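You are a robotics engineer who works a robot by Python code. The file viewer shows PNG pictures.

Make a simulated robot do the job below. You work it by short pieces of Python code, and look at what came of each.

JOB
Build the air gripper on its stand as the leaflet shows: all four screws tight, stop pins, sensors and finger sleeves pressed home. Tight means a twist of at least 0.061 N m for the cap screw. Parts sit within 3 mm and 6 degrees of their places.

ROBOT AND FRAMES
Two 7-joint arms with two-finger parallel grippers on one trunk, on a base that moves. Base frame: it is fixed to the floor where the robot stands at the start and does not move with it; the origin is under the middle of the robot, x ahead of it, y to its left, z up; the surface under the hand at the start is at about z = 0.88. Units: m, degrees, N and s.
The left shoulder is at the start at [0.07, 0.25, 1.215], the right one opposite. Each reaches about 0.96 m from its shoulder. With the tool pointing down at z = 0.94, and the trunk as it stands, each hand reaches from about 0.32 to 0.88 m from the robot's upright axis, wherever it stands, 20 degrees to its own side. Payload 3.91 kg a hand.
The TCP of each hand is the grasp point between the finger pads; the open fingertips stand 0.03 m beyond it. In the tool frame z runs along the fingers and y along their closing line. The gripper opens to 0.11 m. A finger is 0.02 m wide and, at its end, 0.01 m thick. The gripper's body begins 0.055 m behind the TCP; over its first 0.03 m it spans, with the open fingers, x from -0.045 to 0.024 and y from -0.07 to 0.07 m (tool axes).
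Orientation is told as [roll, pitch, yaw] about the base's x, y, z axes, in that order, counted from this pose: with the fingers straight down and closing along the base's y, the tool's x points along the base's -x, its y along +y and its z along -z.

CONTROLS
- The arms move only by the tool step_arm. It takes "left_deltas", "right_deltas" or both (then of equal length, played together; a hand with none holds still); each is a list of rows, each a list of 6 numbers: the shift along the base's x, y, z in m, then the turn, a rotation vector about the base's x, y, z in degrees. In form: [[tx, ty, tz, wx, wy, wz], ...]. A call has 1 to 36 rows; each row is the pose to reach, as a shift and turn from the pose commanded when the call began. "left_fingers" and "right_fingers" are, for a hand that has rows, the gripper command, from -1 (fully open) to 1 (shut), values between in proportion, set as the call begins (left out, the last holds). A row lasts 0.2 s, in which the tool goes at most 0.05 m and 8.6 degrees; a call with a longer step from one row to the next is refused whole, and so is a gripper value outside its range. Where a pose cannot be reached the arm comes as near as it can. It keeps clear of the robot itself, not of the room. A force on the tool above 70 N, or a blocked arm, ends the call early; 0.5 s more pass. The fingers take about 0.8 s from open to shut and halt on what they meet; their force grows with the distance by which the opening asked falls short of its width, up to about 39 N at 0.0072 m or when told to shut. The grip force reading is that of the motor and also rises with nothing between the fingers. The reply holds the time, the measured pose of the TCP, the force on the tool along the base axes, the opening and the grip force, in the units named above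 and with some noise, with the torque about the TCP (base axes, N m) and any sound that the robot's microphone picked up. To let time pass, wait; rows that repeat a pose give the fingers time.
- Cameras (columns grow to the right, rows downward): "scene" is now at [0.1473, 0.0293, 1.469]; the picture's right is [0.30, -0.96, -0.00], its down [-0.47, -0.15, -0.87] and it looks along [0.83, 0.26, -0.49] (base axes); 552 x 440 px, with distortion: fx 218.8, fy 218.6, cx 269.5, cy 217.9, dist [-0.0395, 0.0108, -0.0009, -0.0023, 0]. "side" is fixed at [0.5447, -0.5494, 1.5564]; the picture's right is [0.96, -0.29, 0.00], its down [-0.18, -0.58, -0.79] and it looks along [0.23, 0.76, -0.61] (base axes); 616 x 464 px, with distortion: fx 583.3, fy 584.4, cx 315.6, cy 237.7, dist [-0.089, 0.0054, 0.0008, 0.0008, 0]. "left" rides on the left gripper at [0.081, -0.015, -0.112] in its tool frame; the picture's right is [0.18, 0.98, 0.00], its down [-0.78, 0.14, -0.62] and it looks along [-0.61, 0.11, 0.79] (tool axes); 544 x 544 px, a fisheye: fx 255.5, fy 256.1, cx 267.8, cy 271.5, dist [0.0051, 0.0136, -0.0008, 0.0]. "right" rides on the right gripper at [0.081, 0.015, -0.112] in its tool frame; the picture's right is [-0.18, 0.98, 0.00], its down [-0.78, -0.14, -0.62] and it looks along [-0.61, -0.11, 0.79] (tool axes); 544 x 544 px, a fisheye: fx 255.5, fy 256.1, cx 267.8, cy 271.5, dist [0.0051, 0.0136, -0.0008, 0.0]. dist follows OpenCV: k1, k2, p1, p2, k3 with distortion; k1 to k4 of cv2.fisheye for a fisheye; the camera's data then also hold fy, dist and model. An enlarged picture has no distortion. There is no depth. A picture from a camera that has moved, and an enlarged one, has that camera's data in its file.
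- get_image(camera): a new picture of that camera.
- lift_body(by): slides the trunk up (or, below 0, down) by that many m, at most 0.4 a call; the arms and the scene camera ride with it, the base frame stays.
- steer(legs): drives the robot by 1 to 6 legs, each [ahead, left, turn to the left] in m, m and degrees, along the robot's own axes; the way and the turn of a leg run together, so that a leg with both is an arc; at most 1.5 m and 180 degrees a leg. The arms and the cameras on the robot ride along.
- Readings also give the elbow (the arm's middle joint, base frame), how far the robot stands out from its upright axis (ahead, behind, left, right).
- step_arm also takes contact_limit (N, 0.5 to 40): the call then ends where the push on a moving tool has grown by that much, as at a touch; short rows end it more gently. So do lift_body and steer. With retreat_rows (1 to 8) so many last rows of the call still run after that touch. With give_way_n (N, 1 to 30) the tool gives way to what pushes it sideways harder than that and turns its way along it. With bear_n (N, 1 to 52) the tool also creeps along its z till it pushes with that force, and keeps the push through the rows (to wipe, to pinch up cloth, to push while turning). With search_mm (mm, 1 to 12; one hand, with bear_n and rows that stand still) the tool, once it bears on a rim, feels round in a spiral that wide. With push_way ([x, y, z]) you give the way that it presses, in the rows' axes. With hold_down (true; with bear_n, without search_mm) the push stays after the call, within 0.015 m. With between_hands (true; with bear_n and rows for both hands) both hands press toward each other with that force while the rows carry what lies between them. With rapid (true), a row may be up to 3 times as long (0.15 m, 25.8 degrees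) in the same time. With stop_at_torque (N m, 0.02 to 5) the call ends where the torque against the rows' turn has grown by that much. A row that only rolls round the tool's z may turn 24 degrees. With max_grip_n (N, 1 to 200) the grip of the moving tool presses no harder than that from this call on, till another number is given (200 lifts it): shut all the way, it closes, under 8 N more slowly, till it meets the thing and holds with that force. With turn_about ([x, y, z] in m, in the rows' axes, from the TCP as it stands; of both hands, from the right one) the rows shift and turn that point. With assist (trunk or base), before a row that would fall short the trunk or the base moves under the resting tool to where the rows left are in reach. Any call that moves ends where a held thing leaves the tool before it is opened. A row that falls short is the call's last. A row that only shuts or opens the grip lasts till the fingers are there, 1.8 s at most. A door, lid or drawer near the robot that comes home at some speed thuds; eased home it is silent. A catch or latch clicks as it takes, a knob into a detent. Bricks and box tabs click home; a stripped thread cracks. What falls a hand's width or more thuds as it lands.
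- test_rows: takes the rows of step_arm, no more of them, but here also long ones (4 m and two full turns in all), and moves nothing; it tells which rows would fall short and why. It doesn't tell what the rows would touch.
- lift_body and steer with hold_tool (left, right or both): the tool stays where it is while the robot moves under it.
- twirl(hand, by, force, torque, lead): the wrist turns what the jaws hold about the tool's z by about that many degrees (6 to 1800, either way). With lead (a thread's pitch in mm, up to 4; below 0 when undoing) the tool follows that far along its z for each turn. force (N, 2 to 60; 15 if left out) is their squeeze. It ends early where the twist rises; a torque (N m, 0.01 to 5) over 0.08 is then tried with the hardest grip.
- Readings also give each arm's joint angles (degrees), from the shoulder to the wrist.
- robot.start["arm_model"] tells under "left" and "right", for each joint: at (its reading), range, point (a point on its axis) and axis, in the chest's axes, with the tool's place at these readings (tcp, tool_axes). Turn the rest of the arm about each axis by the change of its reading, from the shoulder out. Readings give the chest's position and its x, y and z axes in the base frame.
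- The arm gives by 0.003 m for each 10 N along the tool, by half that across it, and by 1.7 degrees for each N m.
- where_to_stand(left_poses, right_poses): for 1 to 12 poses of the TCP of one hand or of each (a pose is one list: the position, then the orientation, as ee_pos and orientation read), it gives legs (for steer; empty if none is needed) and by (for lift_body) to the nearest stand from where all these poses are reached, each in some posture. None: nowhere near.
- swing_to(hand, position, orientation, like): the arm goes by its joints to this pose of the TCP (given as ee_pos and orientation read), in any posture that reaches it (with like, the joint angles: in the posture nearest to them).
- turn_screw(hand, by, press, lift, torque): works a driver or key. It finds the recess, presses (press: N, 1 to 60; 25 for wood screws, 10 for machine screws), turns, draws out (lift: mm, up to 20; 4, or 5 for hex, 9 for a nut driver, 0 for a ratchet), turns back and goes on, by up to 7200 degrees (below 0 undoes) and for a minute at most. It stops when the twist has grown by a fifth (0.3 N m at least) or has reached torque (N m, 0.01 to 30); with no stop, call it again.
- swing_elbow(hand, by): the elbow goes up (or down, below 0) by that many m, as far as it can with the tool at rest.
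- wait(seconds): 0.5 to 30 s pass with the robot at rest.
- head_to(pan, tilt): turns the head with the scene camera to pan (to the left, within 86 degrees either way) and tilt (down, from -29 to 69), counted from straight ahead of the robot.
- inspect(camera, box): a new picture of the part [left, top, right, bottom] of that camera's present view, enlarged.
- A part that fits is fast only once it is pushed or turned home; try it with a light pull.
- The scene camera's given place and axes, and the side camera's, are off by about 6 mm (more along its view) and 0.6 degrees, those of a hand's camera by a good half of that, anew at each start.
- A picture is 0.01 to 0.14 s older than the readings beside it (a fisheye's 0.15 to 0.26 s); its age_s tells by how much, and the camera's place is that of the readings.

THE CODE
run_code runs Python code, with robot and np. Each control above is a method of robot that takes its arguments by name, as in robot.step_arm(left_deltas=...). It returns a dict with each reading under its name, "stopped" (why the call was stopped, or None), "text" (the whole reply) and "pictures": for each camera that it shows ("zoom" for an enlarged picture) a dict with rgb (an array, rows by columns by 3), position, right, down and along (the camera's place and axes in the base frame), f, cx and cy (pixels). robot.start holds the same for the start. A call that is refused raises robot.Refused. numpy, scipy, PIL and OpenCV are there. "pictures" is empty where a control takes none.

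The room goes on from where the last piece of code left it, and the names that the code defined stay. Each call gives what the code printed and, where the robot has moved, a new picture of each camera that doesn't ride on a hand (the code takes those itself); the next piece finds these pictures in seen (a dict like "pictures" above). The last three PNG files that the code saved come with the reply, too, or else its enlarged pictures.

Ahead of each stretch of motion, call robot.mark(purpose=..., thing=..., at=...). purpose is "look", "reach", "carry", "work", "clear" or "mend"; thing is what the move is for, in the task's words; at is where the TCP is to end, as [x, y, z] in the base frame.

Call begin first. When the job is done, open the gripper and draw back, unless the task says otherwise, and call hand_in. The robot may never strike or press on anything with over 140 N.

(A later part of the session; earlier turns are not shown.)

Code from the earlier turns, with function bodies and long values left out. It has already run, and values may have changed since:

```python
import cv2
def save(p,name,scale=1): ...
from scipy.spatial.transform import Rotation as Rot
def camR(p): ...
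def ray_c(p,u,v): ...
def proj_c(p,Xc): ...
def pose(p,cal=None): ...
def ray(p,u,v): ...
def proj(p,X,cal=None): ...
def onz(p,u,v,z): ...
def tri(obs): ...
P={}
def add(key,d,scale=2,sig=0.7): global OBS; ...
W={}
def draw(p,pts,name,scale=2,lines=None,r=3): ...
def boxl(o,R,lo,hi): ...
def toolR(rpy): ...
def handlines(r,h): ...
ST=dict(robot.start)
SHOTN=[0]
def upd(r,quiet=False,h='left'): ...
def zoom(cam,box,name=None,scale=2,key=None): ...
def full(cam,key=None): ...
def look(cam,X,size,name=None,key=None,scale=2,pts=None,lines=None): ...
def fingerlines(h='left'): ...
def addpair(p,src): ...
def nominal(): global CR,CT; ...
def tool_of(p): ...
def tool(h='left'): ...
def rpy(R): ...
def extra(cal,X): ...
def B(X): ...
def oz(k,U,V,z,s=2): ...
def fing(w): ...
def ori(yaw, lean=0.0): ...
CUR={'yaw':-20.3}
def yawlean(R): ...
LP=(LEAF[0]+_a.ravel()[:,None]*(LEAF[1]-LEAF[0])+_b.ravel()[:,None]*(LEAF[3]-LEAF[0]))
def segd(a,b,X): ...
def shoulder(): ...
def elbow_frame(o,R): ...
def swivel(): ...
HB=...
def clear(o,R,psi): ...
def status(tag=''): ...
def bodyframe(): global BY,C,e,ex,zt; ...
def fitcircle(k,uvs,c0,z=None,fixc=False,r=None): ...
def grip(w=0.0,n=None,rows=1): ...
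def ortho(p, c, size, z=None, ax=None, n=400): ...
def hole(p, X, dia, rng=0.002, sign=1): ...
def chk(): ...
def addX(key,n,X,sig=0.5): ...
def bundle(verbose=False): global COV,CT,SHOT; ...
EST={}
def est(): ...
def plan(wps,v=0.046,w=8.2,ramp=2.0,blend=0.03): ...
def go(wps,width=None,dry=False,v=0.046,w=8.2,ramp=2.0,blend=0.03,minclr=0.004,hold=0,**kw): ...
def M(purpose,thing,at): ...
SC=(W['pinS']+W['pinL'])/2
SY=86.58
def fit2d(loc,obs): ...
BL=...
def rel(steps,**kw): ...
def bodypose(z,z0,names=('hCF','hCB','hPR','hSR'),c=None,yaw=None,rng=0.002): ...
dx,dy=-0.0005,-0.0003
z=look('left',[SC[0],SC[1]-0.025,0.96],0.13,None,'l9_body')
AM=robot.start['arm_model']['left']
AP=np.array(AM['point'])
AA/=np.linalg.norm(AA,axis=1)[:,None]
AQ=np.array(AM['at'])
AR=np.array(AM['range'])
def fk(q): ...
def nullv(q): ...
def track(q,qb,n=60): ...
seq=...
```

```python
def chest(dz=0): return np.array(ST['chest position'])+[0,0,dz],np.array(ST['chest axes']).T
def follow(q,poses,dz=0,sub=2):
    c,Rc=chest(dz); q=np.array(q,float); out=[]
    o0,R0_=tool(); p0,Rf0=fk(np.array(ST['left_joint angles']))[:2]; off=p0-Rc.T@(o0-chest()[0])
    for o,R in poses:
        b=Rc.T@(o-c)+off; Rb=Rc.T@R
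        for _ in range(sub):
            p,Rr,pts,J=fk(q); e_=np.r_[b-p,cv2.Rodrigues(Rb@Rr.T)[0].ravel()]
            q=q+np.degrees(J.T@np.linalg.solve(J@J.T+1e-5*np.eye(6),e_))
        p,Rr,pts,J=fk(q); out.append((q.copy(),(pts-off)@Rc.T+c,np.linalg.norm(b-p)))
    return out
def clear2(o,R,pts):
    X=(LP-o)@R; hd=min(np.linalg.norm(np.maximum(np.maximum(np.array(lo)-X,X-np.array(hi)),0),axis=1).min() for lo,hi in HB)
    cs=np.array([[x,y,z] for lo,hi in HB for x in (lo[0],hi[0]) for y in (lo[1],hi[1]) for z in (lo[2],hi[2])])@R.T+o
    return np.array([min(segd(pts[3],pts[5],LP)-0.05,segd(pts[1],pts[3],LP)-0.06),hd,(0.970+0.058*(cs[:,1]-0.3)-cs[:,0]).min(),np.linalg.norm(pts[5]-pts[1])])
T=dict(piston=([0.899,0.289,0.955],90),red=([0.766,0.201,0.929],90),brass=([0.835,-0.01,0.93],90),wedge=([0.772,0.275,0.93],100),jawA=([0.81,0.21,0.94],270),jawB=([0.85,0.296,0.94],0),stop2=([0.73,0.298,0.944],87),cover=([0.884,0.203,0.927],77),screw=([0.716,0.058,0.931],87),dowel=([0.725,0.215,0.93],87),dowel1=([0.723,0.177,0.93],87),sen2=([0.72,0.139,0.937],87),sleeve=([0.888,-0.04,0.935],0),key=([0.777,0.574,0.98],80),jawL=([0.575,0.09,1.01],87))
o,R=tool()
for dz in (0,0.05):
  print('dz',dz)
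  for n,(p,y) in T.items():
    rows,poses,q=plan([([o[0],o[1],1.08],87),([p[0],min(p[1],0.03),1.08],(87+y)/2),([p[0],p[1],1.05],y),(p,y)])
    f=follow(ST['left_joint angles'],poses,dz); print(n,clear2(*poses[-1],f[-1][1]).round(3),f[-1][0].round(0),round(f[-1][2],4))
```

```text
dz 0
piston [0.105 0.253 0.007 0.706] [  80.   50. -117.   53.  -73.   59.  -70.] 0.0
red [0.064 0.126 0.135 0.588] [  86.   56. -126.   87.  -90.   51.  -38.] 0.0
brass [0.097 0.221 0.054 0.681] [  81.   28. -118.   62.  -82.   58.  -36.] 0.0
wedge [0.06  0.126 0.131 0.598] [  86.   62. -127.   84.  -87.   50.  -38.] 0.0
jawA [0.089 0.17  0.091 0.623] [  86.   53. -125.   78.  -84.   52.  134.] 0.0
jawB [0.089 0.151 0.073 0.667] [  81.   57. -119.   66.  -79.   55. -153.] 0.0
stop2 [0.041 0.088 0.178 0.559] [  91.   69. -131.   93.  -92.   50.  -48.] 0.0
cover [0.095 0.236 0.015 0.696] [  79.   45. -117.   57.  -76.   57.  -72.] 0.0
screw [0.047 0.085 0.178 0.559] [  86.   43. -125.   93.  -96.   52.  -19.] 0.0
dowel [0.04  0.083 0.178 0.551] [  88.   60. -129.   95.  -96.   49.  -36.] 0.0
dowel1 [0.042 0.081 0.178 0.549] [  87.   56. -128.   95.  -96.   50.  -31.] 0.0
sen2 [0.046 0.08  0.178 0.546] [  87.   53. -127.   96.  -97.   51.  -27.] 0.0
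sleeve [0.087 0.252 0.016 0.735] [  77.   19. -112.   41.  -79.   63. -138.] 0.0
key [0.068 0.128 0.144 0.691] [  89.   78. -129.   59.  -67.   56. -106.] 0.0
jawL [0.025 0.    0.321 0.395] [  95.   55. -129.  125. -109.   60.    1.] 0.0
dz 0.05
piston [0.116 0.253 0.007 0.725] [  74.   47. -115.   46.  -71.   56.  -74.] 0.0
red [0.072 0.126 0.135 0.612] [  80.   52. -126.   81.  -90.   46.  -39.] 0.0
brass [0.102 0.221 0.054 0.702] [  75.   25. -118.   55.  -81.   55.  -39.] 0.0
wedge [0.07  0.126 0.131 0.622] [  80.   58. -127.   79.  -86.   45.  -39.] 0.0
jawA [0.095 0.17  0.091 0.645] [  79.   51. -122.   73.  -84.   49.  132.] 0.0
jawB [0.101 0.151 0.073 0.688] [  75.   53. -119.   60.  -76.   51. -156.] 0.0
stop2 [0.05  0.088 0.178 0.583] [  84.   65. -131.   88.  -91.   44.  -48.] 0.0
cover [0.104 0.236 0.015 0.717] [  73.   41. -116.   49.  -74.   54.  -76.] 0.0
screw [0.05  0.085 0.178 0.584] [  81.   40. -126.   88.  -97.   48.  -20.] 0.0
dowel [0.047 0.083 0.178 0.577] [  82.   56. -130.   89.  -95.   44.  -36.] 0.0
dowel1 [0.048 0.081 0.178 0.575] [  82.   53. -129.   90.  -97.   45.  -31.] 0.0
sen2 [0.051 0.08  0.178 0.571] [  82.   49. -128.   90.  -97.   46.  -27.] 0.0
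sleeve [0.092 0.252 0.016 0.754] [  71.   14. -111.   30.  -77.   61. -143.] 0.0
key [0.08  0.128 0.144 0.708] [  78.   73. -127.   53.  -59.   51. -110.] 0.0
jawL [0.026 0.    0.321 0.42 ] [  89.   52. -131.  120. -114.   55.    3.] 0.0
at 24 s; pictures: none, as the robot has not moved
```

```python
def upd(r,quiet=False,h='left'):
    ST.update({k:v for k,v in r.items() if k!='pictures'}); SHOTN[0]+=1
    known=('time','left_','right_','trunk travel','robot x','stands out','chest','head pan','left joints allow','stopped in row')
    if not quiet or r.get('stopped'):
        print('t',ST['time'],('STOP '+r['stopped'][:110]) if r.get('stopped') else '','| pos',np.array(ST[h+'_ee_pos']),'F',ST[h+'_ft_force'],'mean',r.get(h+'_mean force'),'T',ST[h+'_torque'],'w',ST[h+'_width'],'g',ST[h+'_grip_force'])
    for l in r['text'].split('\n'):
        if not l.startswith(known): print('   >',l)
    return r
def status(tag=''):
    o,R=tool(); y,l=yawlean(R); CUR['yaw']=y
    pts=follow(ST['left_joint angles'],[(o,R)],sub=0)[0][1]
    print('  tool',o,'tipz %.4f'%(o+0.03*R[:,2])[2],'yaw %.2f lean %.2f'%(y,l),'side %.2f'%np.degrees(R[2,1]),'clr',clear2(o,R,pts).round(3)[:3],'J',np.round(ST['left_joint angles']).astype(int))
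def go(wps,width=None,dry=False,v=0.046,w=8.2,ramp=2.0,blend=0.03,minclr=0.004,hold=0,pre=0,**kw):
    rows,poses,q=plan(wps,v,w,ramp,blend)
    f=follow(ST['left_joint angles'],poses); cl=np.array([clear2(p,R,ff[1]) for (p,R),ff in zip(poses,f)]); Q=np.array([ff[0] for ff in f])
    marg=np.minimum(Q-AR[:,0],AR[:,1]-Q).min(0)
    if dry or cl[:,:3].min()<0.015 or marg.min()<12: print('rows',len(rows),'min clr arm/hand/wall',cl[:,:3].min(0).round(3),'reach',cl[:,3].max().round(3),'joint margin',marg.round(0))
    if dry: print(robot.test_rows(left_deltas=rows[-36:])['text']); return
    if cl[:,:3].min()<minclr: raise RuntimeError('too close')
    rows=[[0.]*6]*pre+rows
    if len(rows)>36: raise RuntimeError('too many rows %d'%len(rows))
    nh=min(hold,36-len(rows)); rows=rows+[rows[-1]]*nh
    if width is not None: kw['left_fingers']=fing(width)
    r=upd(robot.step_arm(left_deltas=rows,**kw))
    if not r.get('stopped'):
        CUR['yaw']=q[-1,3]
        if nh<hold: upd(robot.wait(seconds=max(0.5,0.2*(hold-nh))),True)
        if not hold and 'bear_n' not in kw and 'give_way_n' not in kw: EST.update(n=SHOTN[0],o=poses[-1][0],R=poses[-1][1])
    status()
    if hold and not r.get('stopped'): print('   miss mm',((tool()[0]-poses[-1][0])*1e3).round(2))
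    return r
o,R=tool()
M('clear','gripper body',[o[0],o[1],1.04])
go([([o[0],o[1],1.04],86.7)],width=0.072,pre=2,v=0.035)
pz=W['pis']; print(pz)
M('reach','piston',[pz[0],pz[1],0.956])
go([([0.66,0.03,1.06],75),([pz[0]-0.03,pz[1]-0.03,1.04],30),([pz[0],pz[1],1.01],25),([pz[0],pz[1],0.98],25)],width=0.026,hold=5,blend=[0.06,0.03,0.015])
look('left',pz-[0,0,0.015],0.075,'a.png','l10',pts={'pis':pz},lines=fingerlines())
look('side',[SC[0],SC[1],0.96],0.16,'b.png','s10')
```

```text
t 26.4  | pos [0.5698 0.0146 1.0416] F [-0.2, -0.3, -0.1] mean None T [0.0, 0.0, 0.0] w 0.072 g 0.0
  tool [0.5703 0.0139 1.04  ] tipz 1.0100 yaw 86.70 lean 0.22 side 0.03 clr [0.084 0.074 0.321] J [  95   44 -123  123 -104   64    8]
[0.8998 0.2883 0.9348]
t 30.7  | pos [0.8976 0.2894 0.9813] F [0.2, 0.4, 0.1] mean [-0.19, 0.27, 0.06] T [0.01, -0.01, 0.01] w 0.0261 g 0.1
  tool [0.8978 0.2881 0.9794] tipz 0.9494 yaw 25.13 lean 0.02 side -0.05 clr [0.118 0.195 0.017] J [  83   52 -116   57  -75   61 -133]
   miss mm [-2.03 -0.26 -0.56]
at 31 s; pictures: scene, side, a.png, b.png
```

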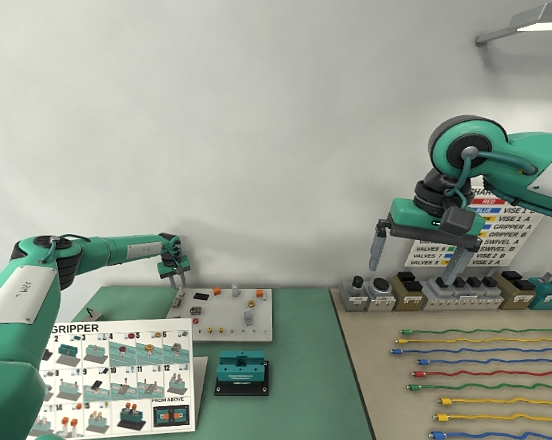

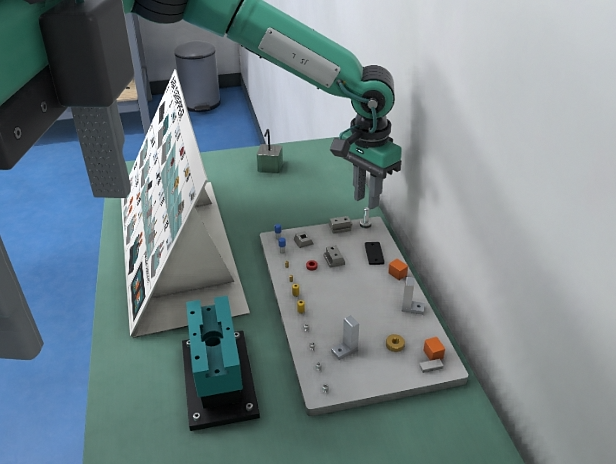

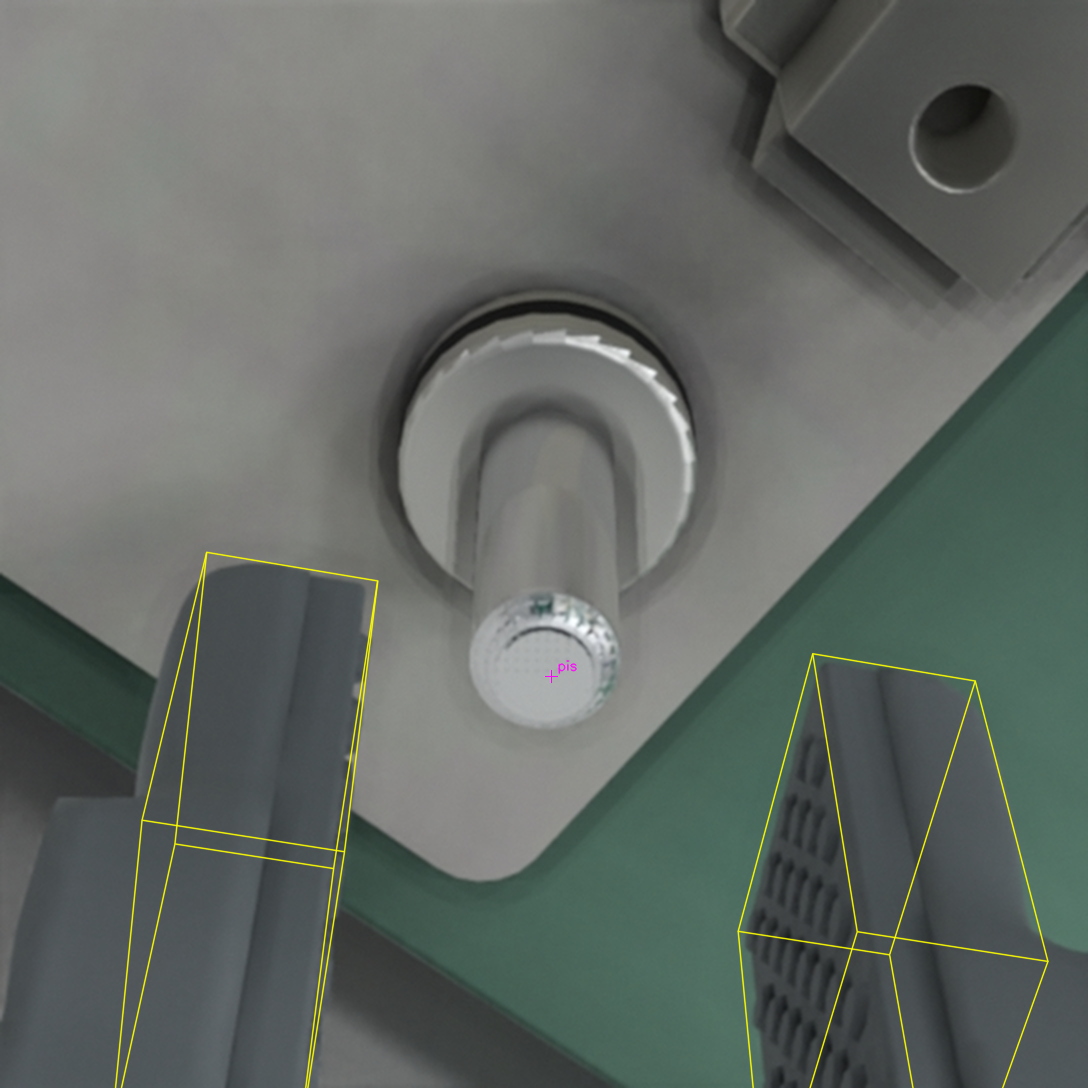

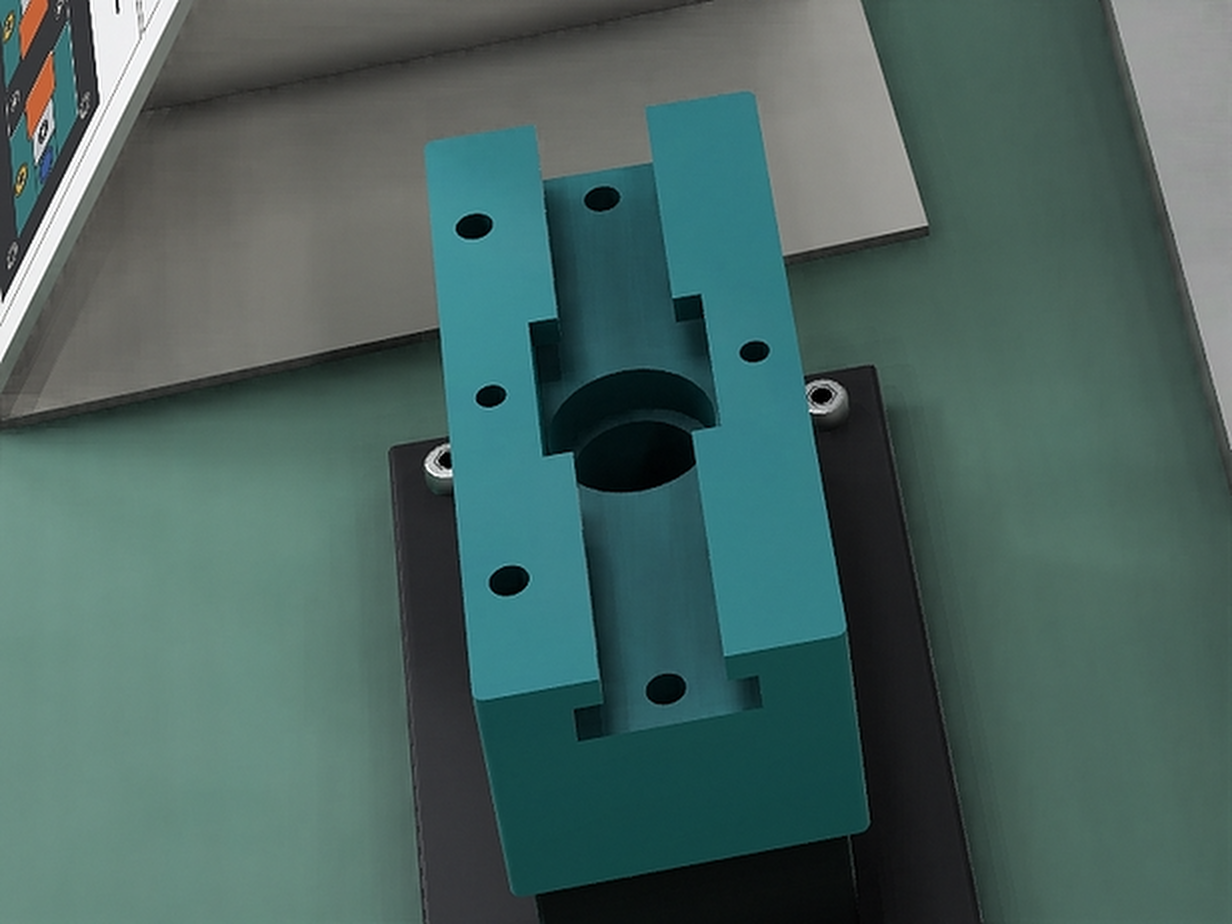

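```python
X=oz('l10',545,675,pz[2]); print('top',X,(X-pz)*1e3)
print('rod',fitcircle('l10',[(470,660),(500,608),(548,591),(598,610),(621,660),(590,715),(545,729),(495,712)],pz,z=pz[2]-0.0015))
print('head',fitcircle('l10',[(398,465),(420,385),(480,341),(548,329),(630,352),(680,405),(696,465),(660,562),(430,555)],X,fixc=True))
print('foot',fitcircle('l10',[(450,331),(500,298),(548,289),(600,298),(645,328)],X,fixc=True,r=0.011))
look('left',(W['jBs']+W['jBb'])/2-[0,0,0.008],0.062,'a.png','l10_jB')
look('left',(W['jAs']+W['jAb'])/2-[0,0,0.008],0.062,'b.png','l10_jA')
look('side',(W['jBs']+W['jBb'])/2-[0,0,0.008],0.06,'c.png','s10_jB',scale=1.5)
```

```text
top [0.9    0.2879 0.9348] [ 0.1697 -0.3973  0.    ]
rod (array([0.8998, 0.2879, 0.005 , 0.9348]), np.float64(0.12))
head (array([0.9   , 0.2879, 0.0113, 0.9027]), np.float64(0.37))
foot (array([0.9   , 0.2879, 0.01  , 0.8944]), np.float64(0.2))
at 31 s; pictures: a.png, b.png, c.png
```

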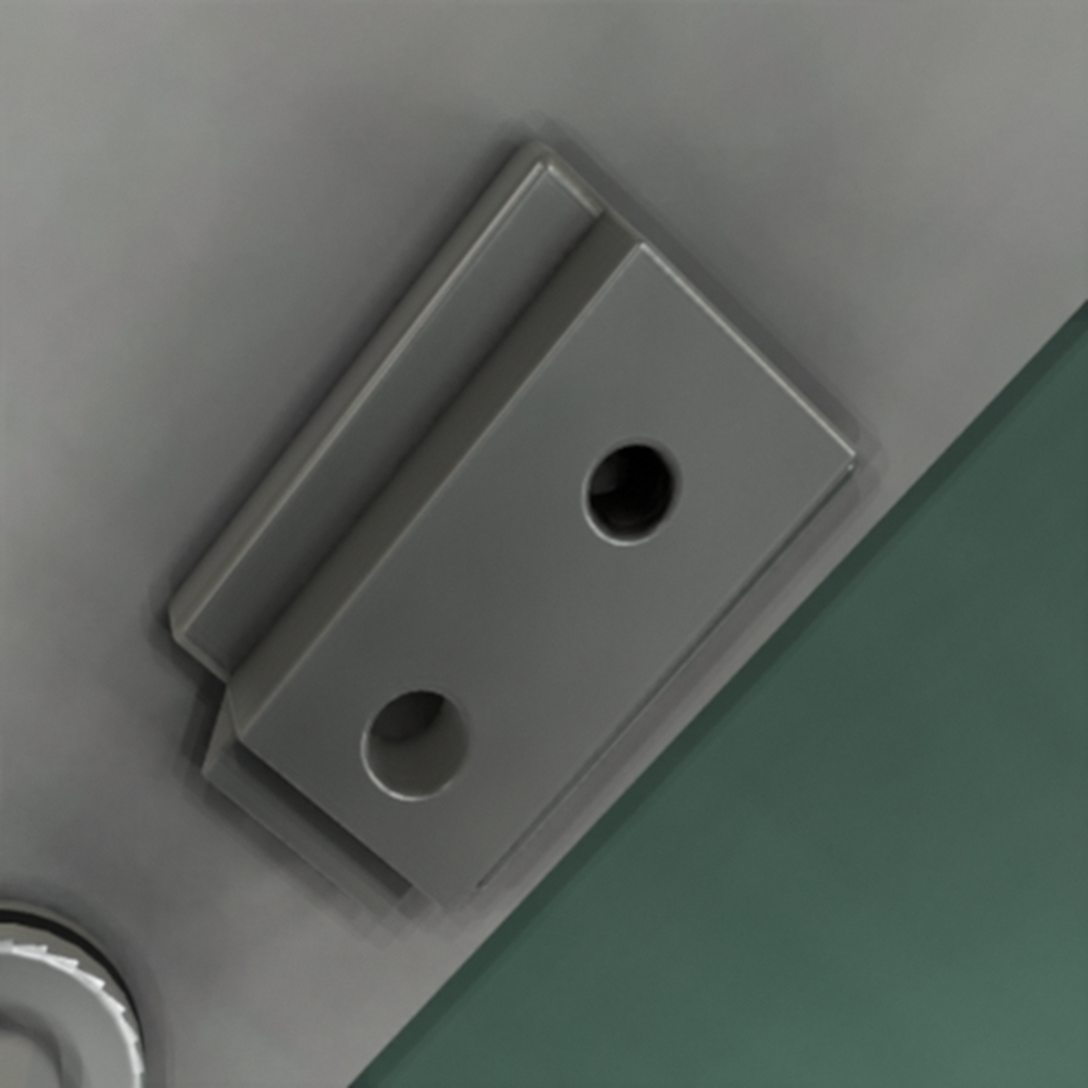

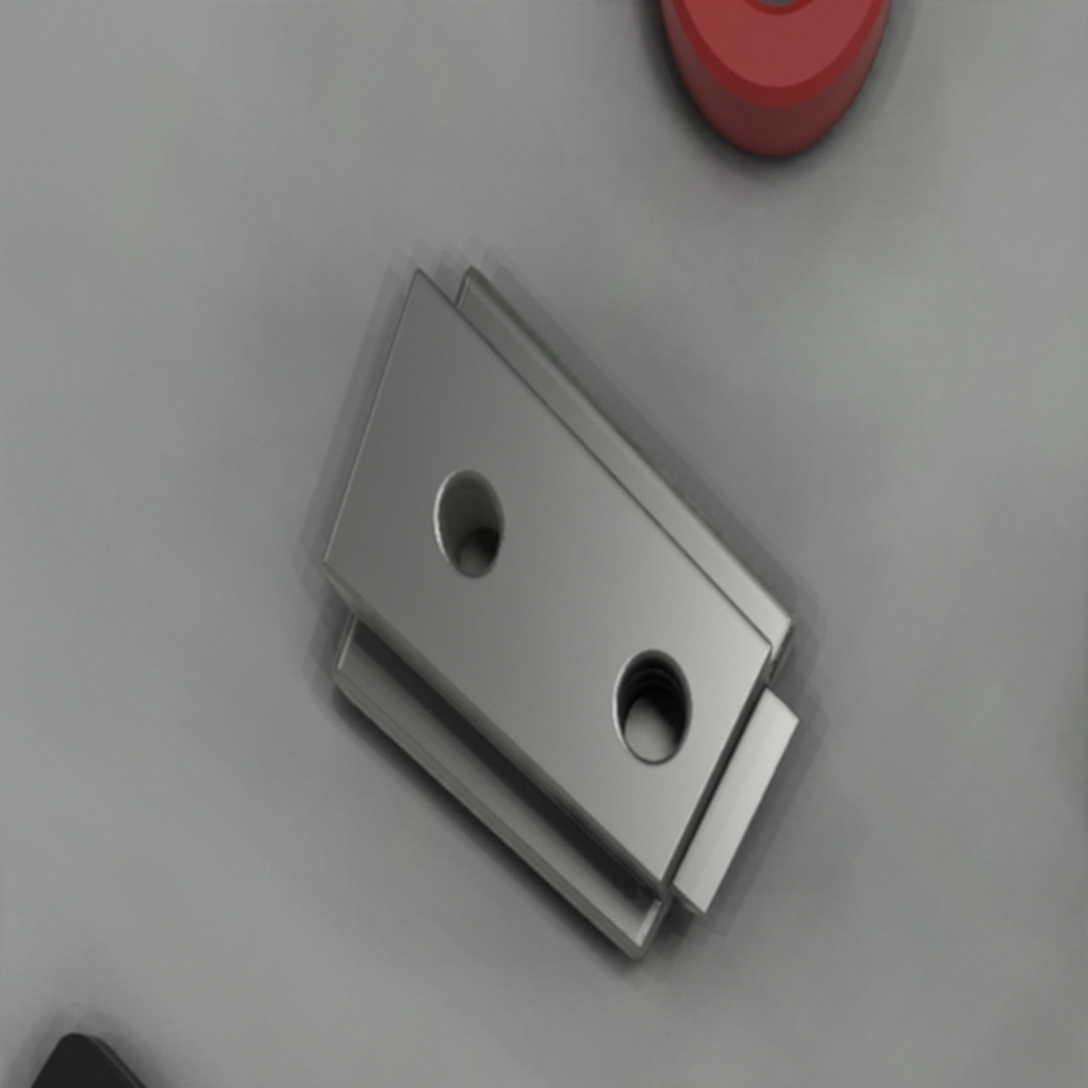

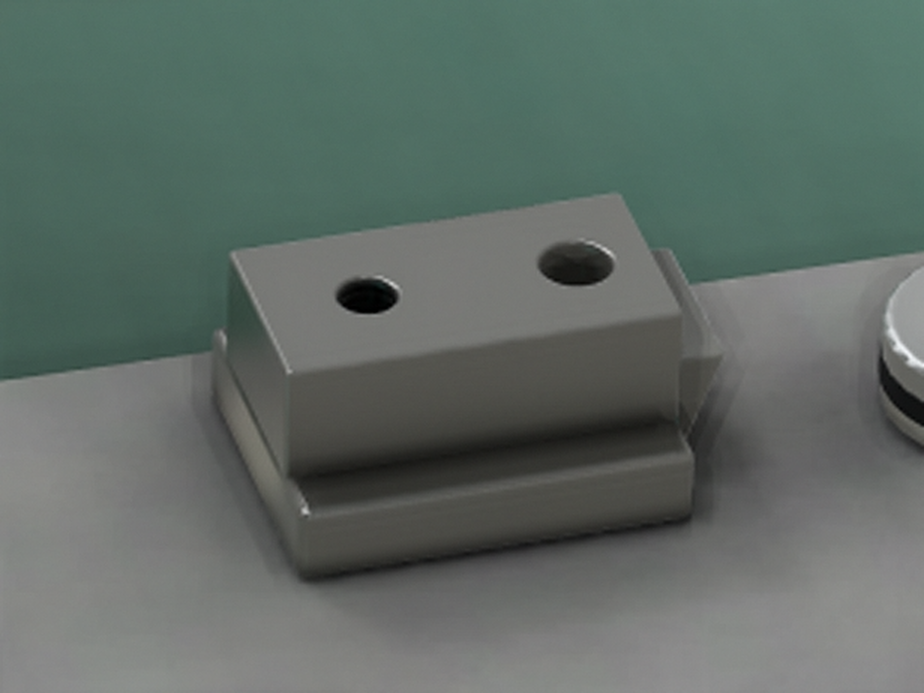

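```python
Xp=np.array([0.8999,0.2879,0.9348])
go([([Xp[0],Xp[1],0.9578],25)],v=0.015)
grip(0.0,rows=2)
o,R=tool()
look('left',o+R@[0,0,0.04],0.06,'a.png','l11',pts={'pis':Xp},lines=fingerlines())
```

```text
t 31.8  | pos [0.9016 0.2901 0.9588] F [-0.8, -0.4, -0.2] mean None T [0.0, 0.01, -0.02] w 0.0261 g 0.1
  tool [0.9013 0.2898 0.958 ] tipz 0.9280 yaw 25.18 lean 0.04 side -0.14 clr [0.108 0.202 0.014] J [  82   50 -118   53  -72   59 -135]
t 32.6  | pos [0.9012 0.2897 0.959 ] F [0.7, 0.3, -0.8] mean [-0.04, 0.1, 0.15] T [0.01, 0.02, 0.04] w 0.0083 g 38.2
  tool [0.9009 0.2894 0.9582] tipz 0.9282 yaw 25.18 lean -0.04 side -0.16 clr [0.108 0.202 0.014] J [  82   50 -118   54  -72   59 -135]
at 33 s; pictures: scene, side, a.png
```

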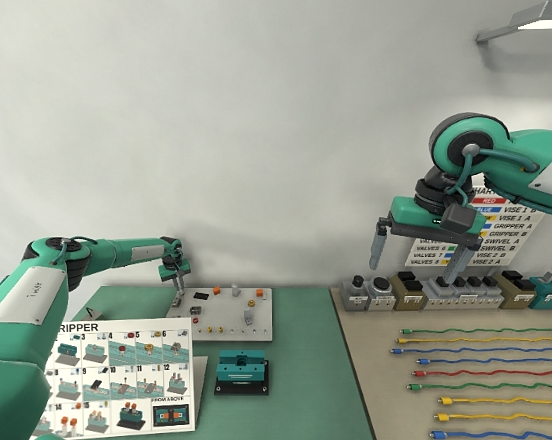

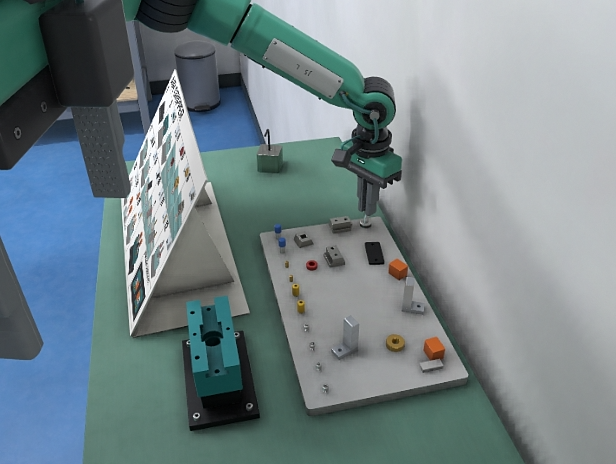

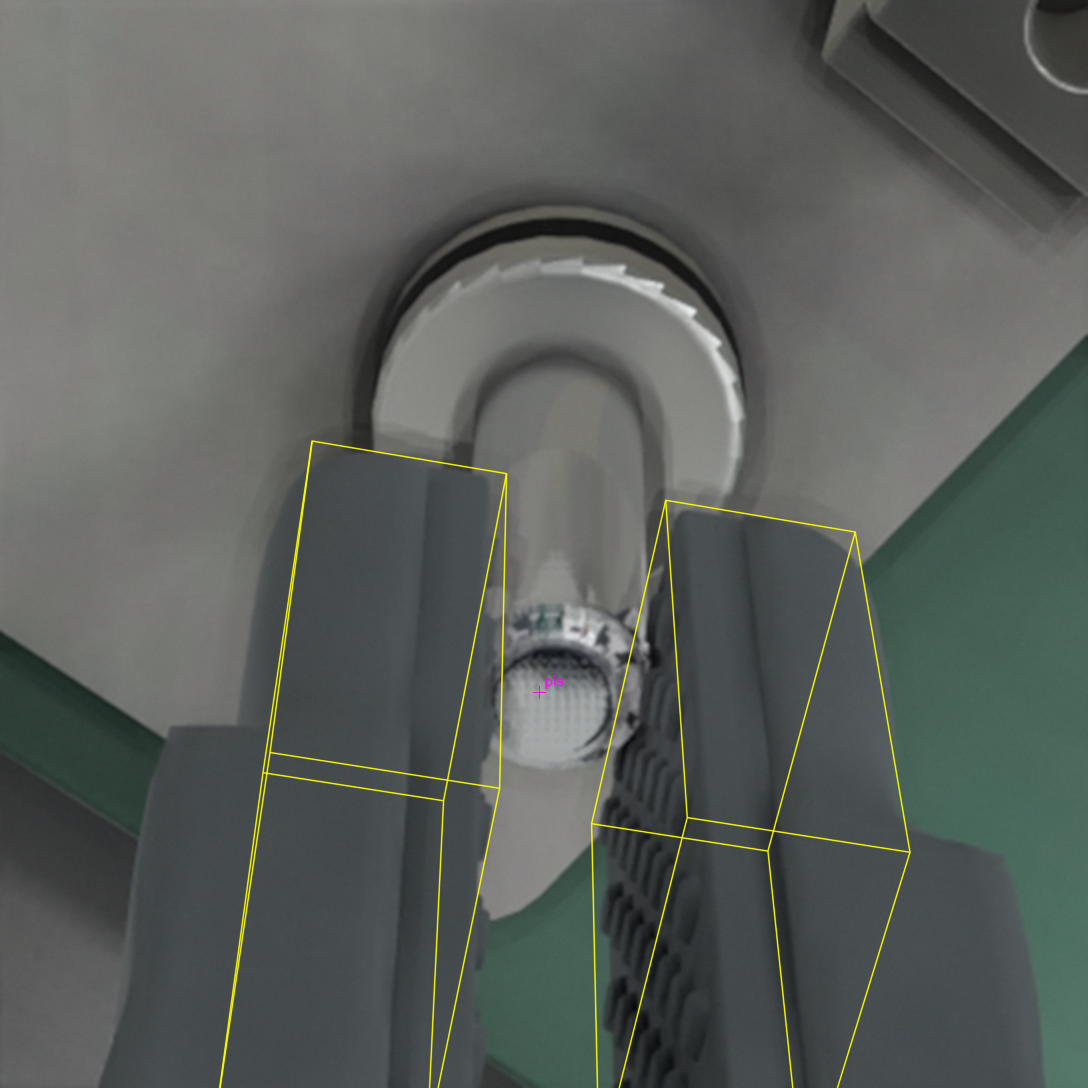

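```python
def intool(k,U,V,tz,s=2):
    p=P[k]; o,R=tool_of(p); c,d=ray(p,(U+.5)/s-.5,(V+.5)/s-.5); c=R.T@(c-o); d=R.T@d
    return c+d*(tz-c[2])/d[2]
z=look('left',W['jBb'],0.05,None,'l11_j')
for k,n in (('l10_jB','jBb'),('l10_jB','jBs'),('l11_j','jBb'),('l11_j','jBs'),('l10_jA','jAb'),('l10_jA','jAs')):
    X,d,sc=hole(P[k],W[n],0.0065 if n[-1]=='b' else 0.0055,sign=0); print(k,n,((X-W[n])*1e3).round(2),round(d*1e3,2))
o,R=tool()
print('top',oz('l11',553,706,0.9348),R.T@(oz('l11',553,706,0.9348)-o))
x,er=fitcircle('l11',[(372,420),(395,340),(470,277),(560,256),(660,284),(725,350),(745,420),(730,490)],Xp,z=0.9027); print(x,er,R.T@(np.r_[x[:2],0.9027]-o))
```

```text
l10_jB jBb [-0.96 -1.23  0.  ] 6.54
l10_jB jBs [-0.7  -1.28  0.  ] 5.3
l11_j jBb [-0.54  0.14  0.  ] 6.46
l11_j jBs [-0.06  0.05  0.  ] 5.26
l10_jA jAb [-1.22 -1.53  0.  ] 6.81
l10_jA jAs [-1.17 -1.56  0.  ] 5.72
top [0.9002 0.289  0.9348] [ 0.0008 -0.      0.0234]
[0.9002 0.2894 0.0111 0.9348] 0.11 [0.0005 0.0004 0.0555]
at 33 s; pictures: 175_zoom.png
```

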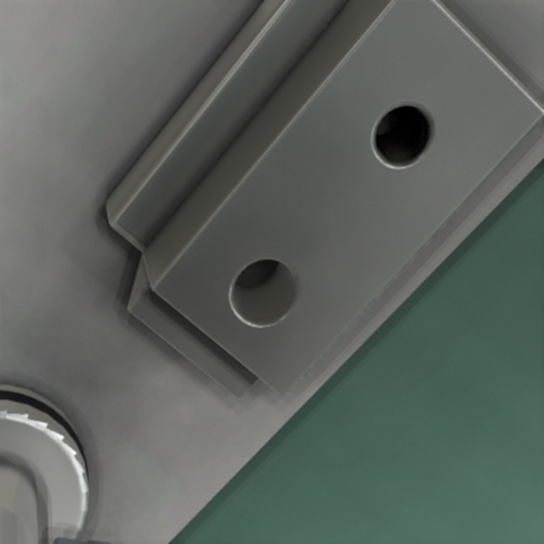

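```python
BC0=np.array([0.5698,0.0143,0.9794]); RB=Rot.from_euler('z',SY-90,degrees=True).as_matrix()
def bw(x,y,z=0): return BC0+RB@np.array([x,y,z])*1e-3
def wb(X): return (np.array(X)-BC0)@RB*1e3
def setest(o,R): EST.update(n=SHOTN[0],o=np.array(o,float),R=R)
o,R=tool(); setest(o+[0.0003,-0.0001,0],R)
PT=np.array([0.0005,0.0003,0.0625])
tg=bw(0,0,-10)-ori(25)@PT
M('carry','piston',bw(0,0,-31)-ori(25)@PT)
go([([o[0]-0.002,o[1],1.03],25),([0.74,0.10,1.085],25),([tg[0],tg[1],1.085],25),(tg,25)],hold=5,blend=[0.025,0.08,0.02])
z=look('left',bw(-5,0,0),0.13,'a.png','l12',pts={n:bw(*(BL[n]*1e3)) for n in BL})
```

```text
rows 14 min clr arm/hand/wall [0.079 0.03  0.014] reach 0.703 joint margin [68. 66. 22. 20. 60. 49. 38.]
t 34.6 STOP stopped in row 8 (left hand): the held thing left the tool; the commanded pose is now the measured one | pos [0.7911 0.1606 1.071 ] F [1.0, 0.8, -0.7] mean None T [-0.03, 0.01, 0.0] w 0.0 g 28.7
  tool [0.7883 0.1594 1.0717] tipz 1.0417 yaw 24.64 lean 0.31 side -0.09 clr [0.153 0.09  0.12 ] J [  99   57 -121   93  -86   66 -102]
Traceback (most recent call last):
  File "code46", line 11, in <module>
    z=look('left',bw(-5,0,0),0.13,'a.png','l12',pts={n:bw(*(BL[n]*1e3)) for n in BL})
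  File "code14", line 8, in look
    z=zoom(cam,box,None,scale,key)
  File "code13", line 13, in zoom
    r=robot.inspect(camera=cam,box=[int(round(b)) for b in box]); z=dict(r['pictures']['zoom']); z['cam']=cam; z['shot']=cam+str(SHOTN[0])
Refused: -41 is not a number from 0 to 544
at 36 s; pictures: scene, side
```

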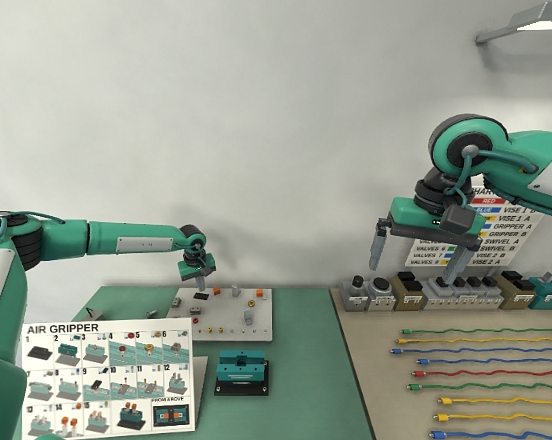

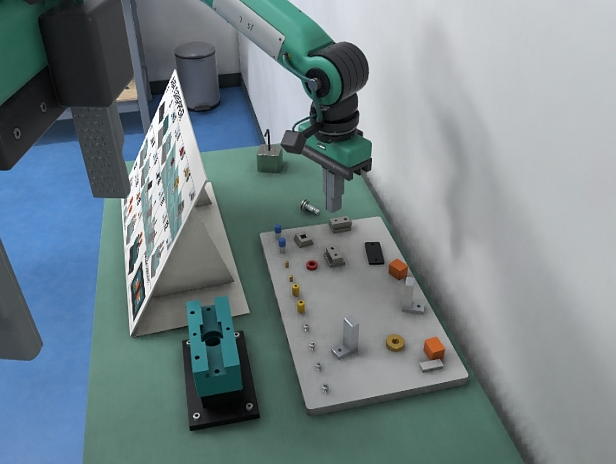

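```python
def look(cam,X,size,name=None,key=None,scale=2,pts=None,lines=None):
    f=full(cam); X=np.array(X,float); o,R=pose(f)
    d=X-o; d/=np.linalg.norm(d); a=np.cross(d,R[:,1]); a/=np.linalg.norm(a); b=np.cross(d,a)
    uv=proj(f,[X+size/2*(np.cos(t)*a+np.sin(t)*b) for t in np.linspace(0,2*np.pi,12)])
    H,Wd=f['rgb'].shape[:2]; lo=uv.min(0); hi=uv.max(0)
    box=[max(0,lo[0]),max(0,lo[1]),min(Wd,hi[0]),min(H,hi[1])]
    if box[2]-box[0]<4 or box[3]-box[1]<4: print('not in view',cam); return None
    z=zoom(cam,box,None,scale,key)
    if name: draw(z,pts,name,scale,lines)
    return z
Xg=onz(P['side0'],310,207,0.892); print(Xg)
look('side',Xg,0.07,'a.png','s12_p')
look('side',[0.80,0.26,0.9],0.2,'b.png','s12_tray',pts={n:W[n] for n in ('jBs','jBb','jAs','jAb','wedge','red','covL','covR','st1','st2')})
look('right',Xg,0.15,'c.png','r12_p')
print(ST['text'])
```

```text
[0.8171 0.3833 0.892 ]
time: 34.6
left_ee_pos: [0.7911, 0.1606, 1.071]
left_orientation: [-0.2, -0.2, 24.7]
left_ft_force: [1.0, 0.8, -0.7]
left_torque: [-0.03, 0.01, 0.0]
left_width: 0.0
left_grip_force: 28.7
left_joint angles: [98.9, 57.3, -121.0, 92.8, -86.4, 66.0, -101.5]
left_elbow: [0.5658, 0.4216, 1.4137]
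right_ee_pos: [0.4948, -0.3018, 1.406]
right_orientation: [-0.2, 0.1, -20.2]
right_ft_force: [1.0, 0.3, -0.7]
right_torque: [-0.02, 0.02, -0.02]
right_width: 0.11
right_grip_force: 0.0
right_joint angles: [112.4, 37.2, -83.9, 110.0, -66.2, 101.8, -103.8]
right_elbow: [0.2708, -0.5903, 1.5147]
left joints allow a turn about the tool's z of: [70.0, -270.0]
trunk travel left (down, up): [-0.822, 0.118]
robot x, y, heading: [0.0832, -0.0153, -20.4]
stands out: [0.656, 0.29, 0.662, 0.544]
chest position: [0.0902, -0.0136, 1.3872]
chest axes: [[0.9381, -0.3465, -0.0042], [0.3465, 0.9381, -0.002], [0.0046, 0.0004, 1.0]]
head pan, tilt: [17.2, 29.3]
stopped in row 8 (left hand): the held thing left the tool; the commanded pose is now the measured one
at 36 s; pictures: a.png, b.png, c.png
```

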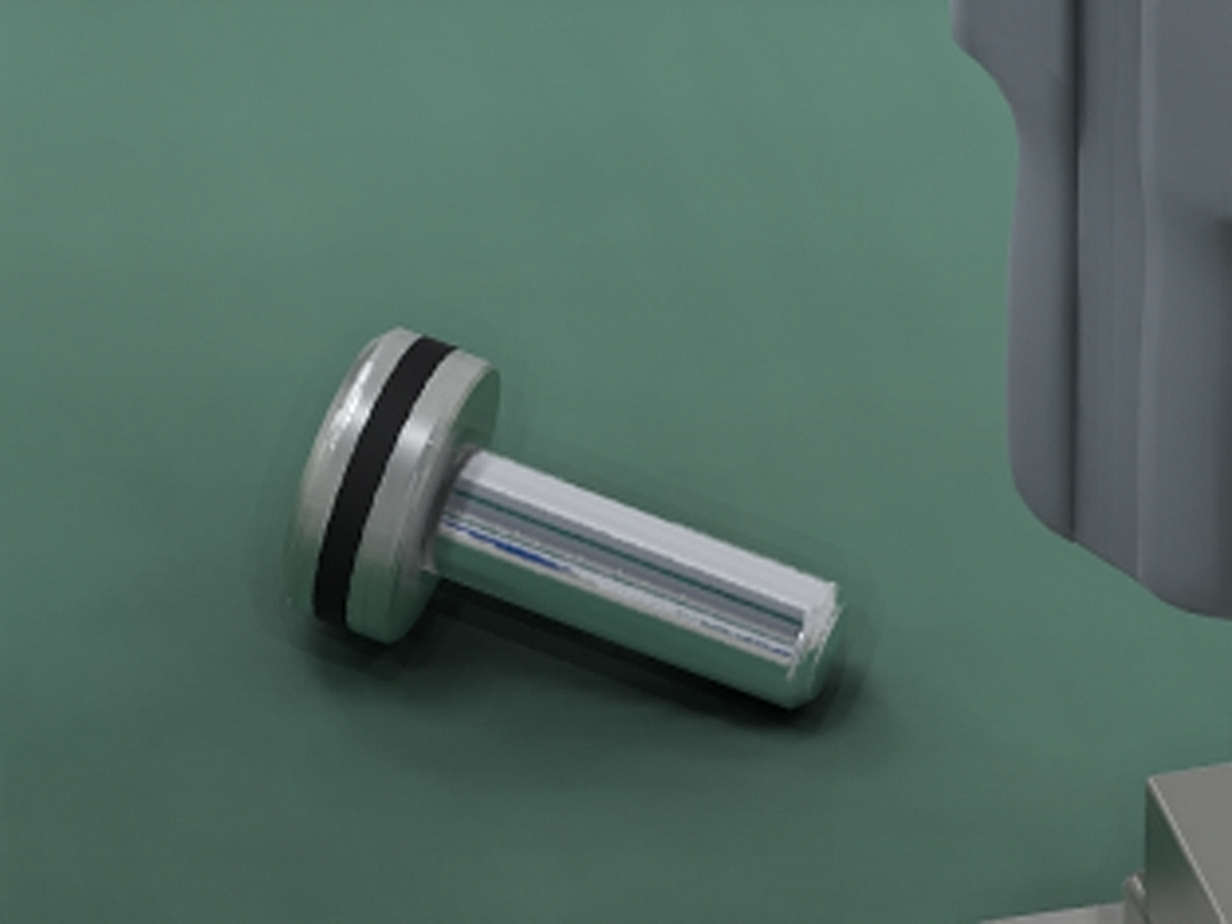

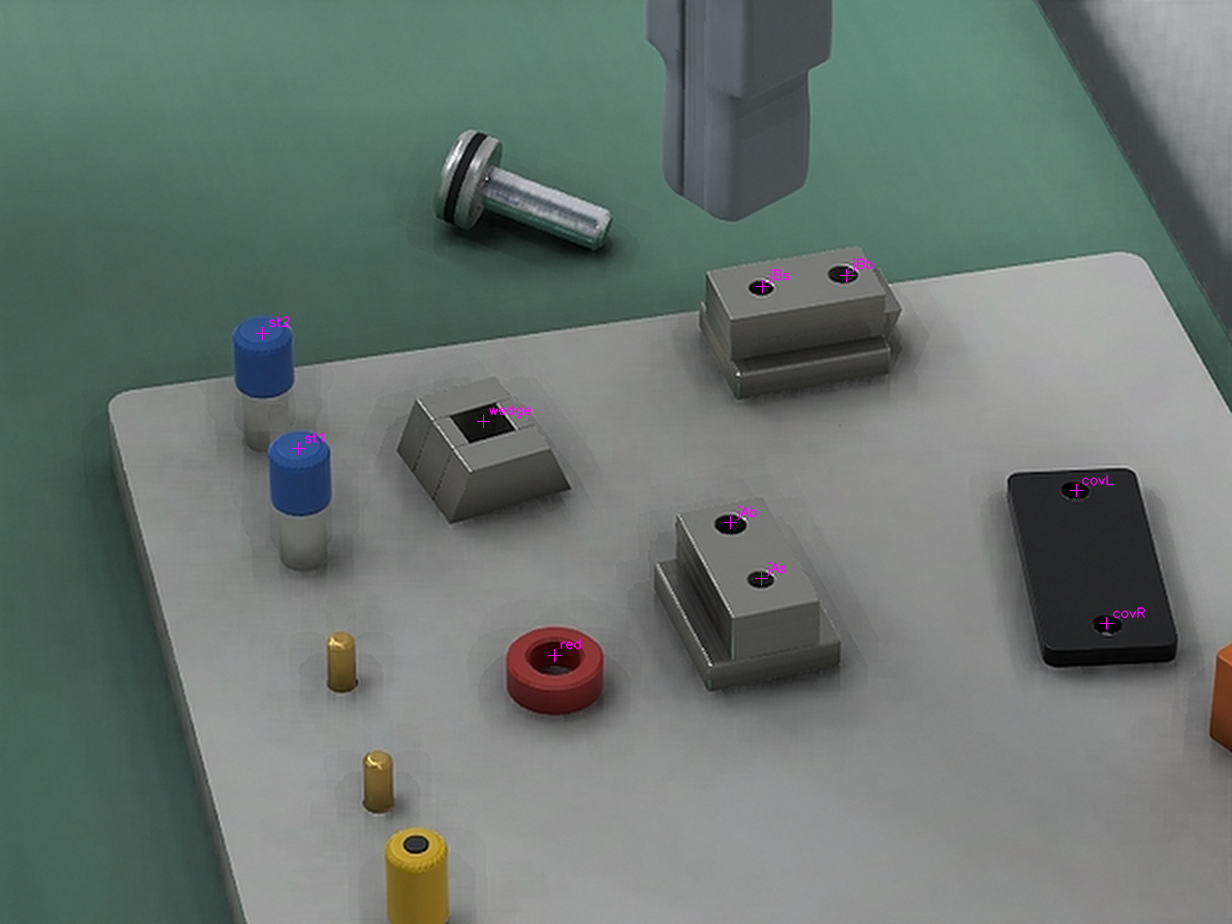

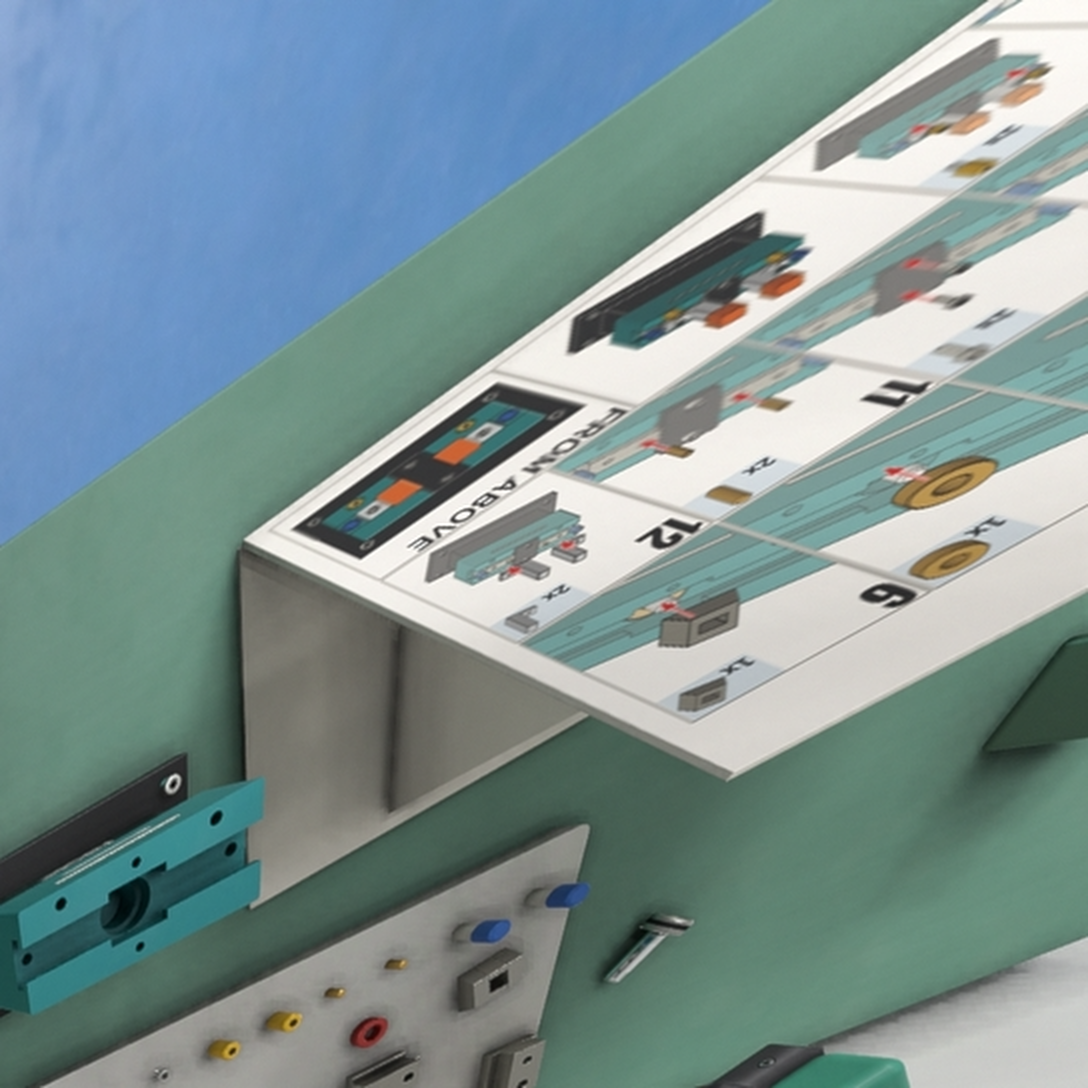

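```python
for k,z0 in (('l4_body',0.945),('l5_body',0.995),('l6_body',0.994),('l7_body',0.994),('l8_body',0.985),('l9_body',0.979)):
    p=P[k]; o,R=tool_of(p); nm=('hPR','hSR') if k=='l5_body' else ('hCF','hCB','hPR','hSR')
    c,y,er=bodypose(p,z0,nm,c=o,yaw=rpy(R)[2]); print(k,(R.T@(c-o)*1e3).round(2),round(y-rpy(R)[2],2),er)
Xh=np.array([0.805,0.395,0.893])
look('right',Xg,0.06,'a.png','r12_p')
look('scene',Xg,0.12,'b.png','sc12_p')
print(onz(P['side0'],339,137,0.884),onz(P['side0'],339,137,0.88))
```

```text
l4_body [0.03 0.08 5.37] 0.03 0.04
l5_body [-0.15  0.1   8.78] -0.03 0.0
l6_body [-0.08  0.09  9.  ] -0.09 0.05
l7_body [-0.09  0.08  9.  ] -0.1 0.05
l8_body [-0.09  0.07  9.01] -0.08 0.07
l9_body [-0.04  0.06  8.96] -0.15 0.05
[0.9743 0.6659 0.884 ] [0.9769 0.6731 0.88  ]
at 36 s; pictures: a.png, b.png
```

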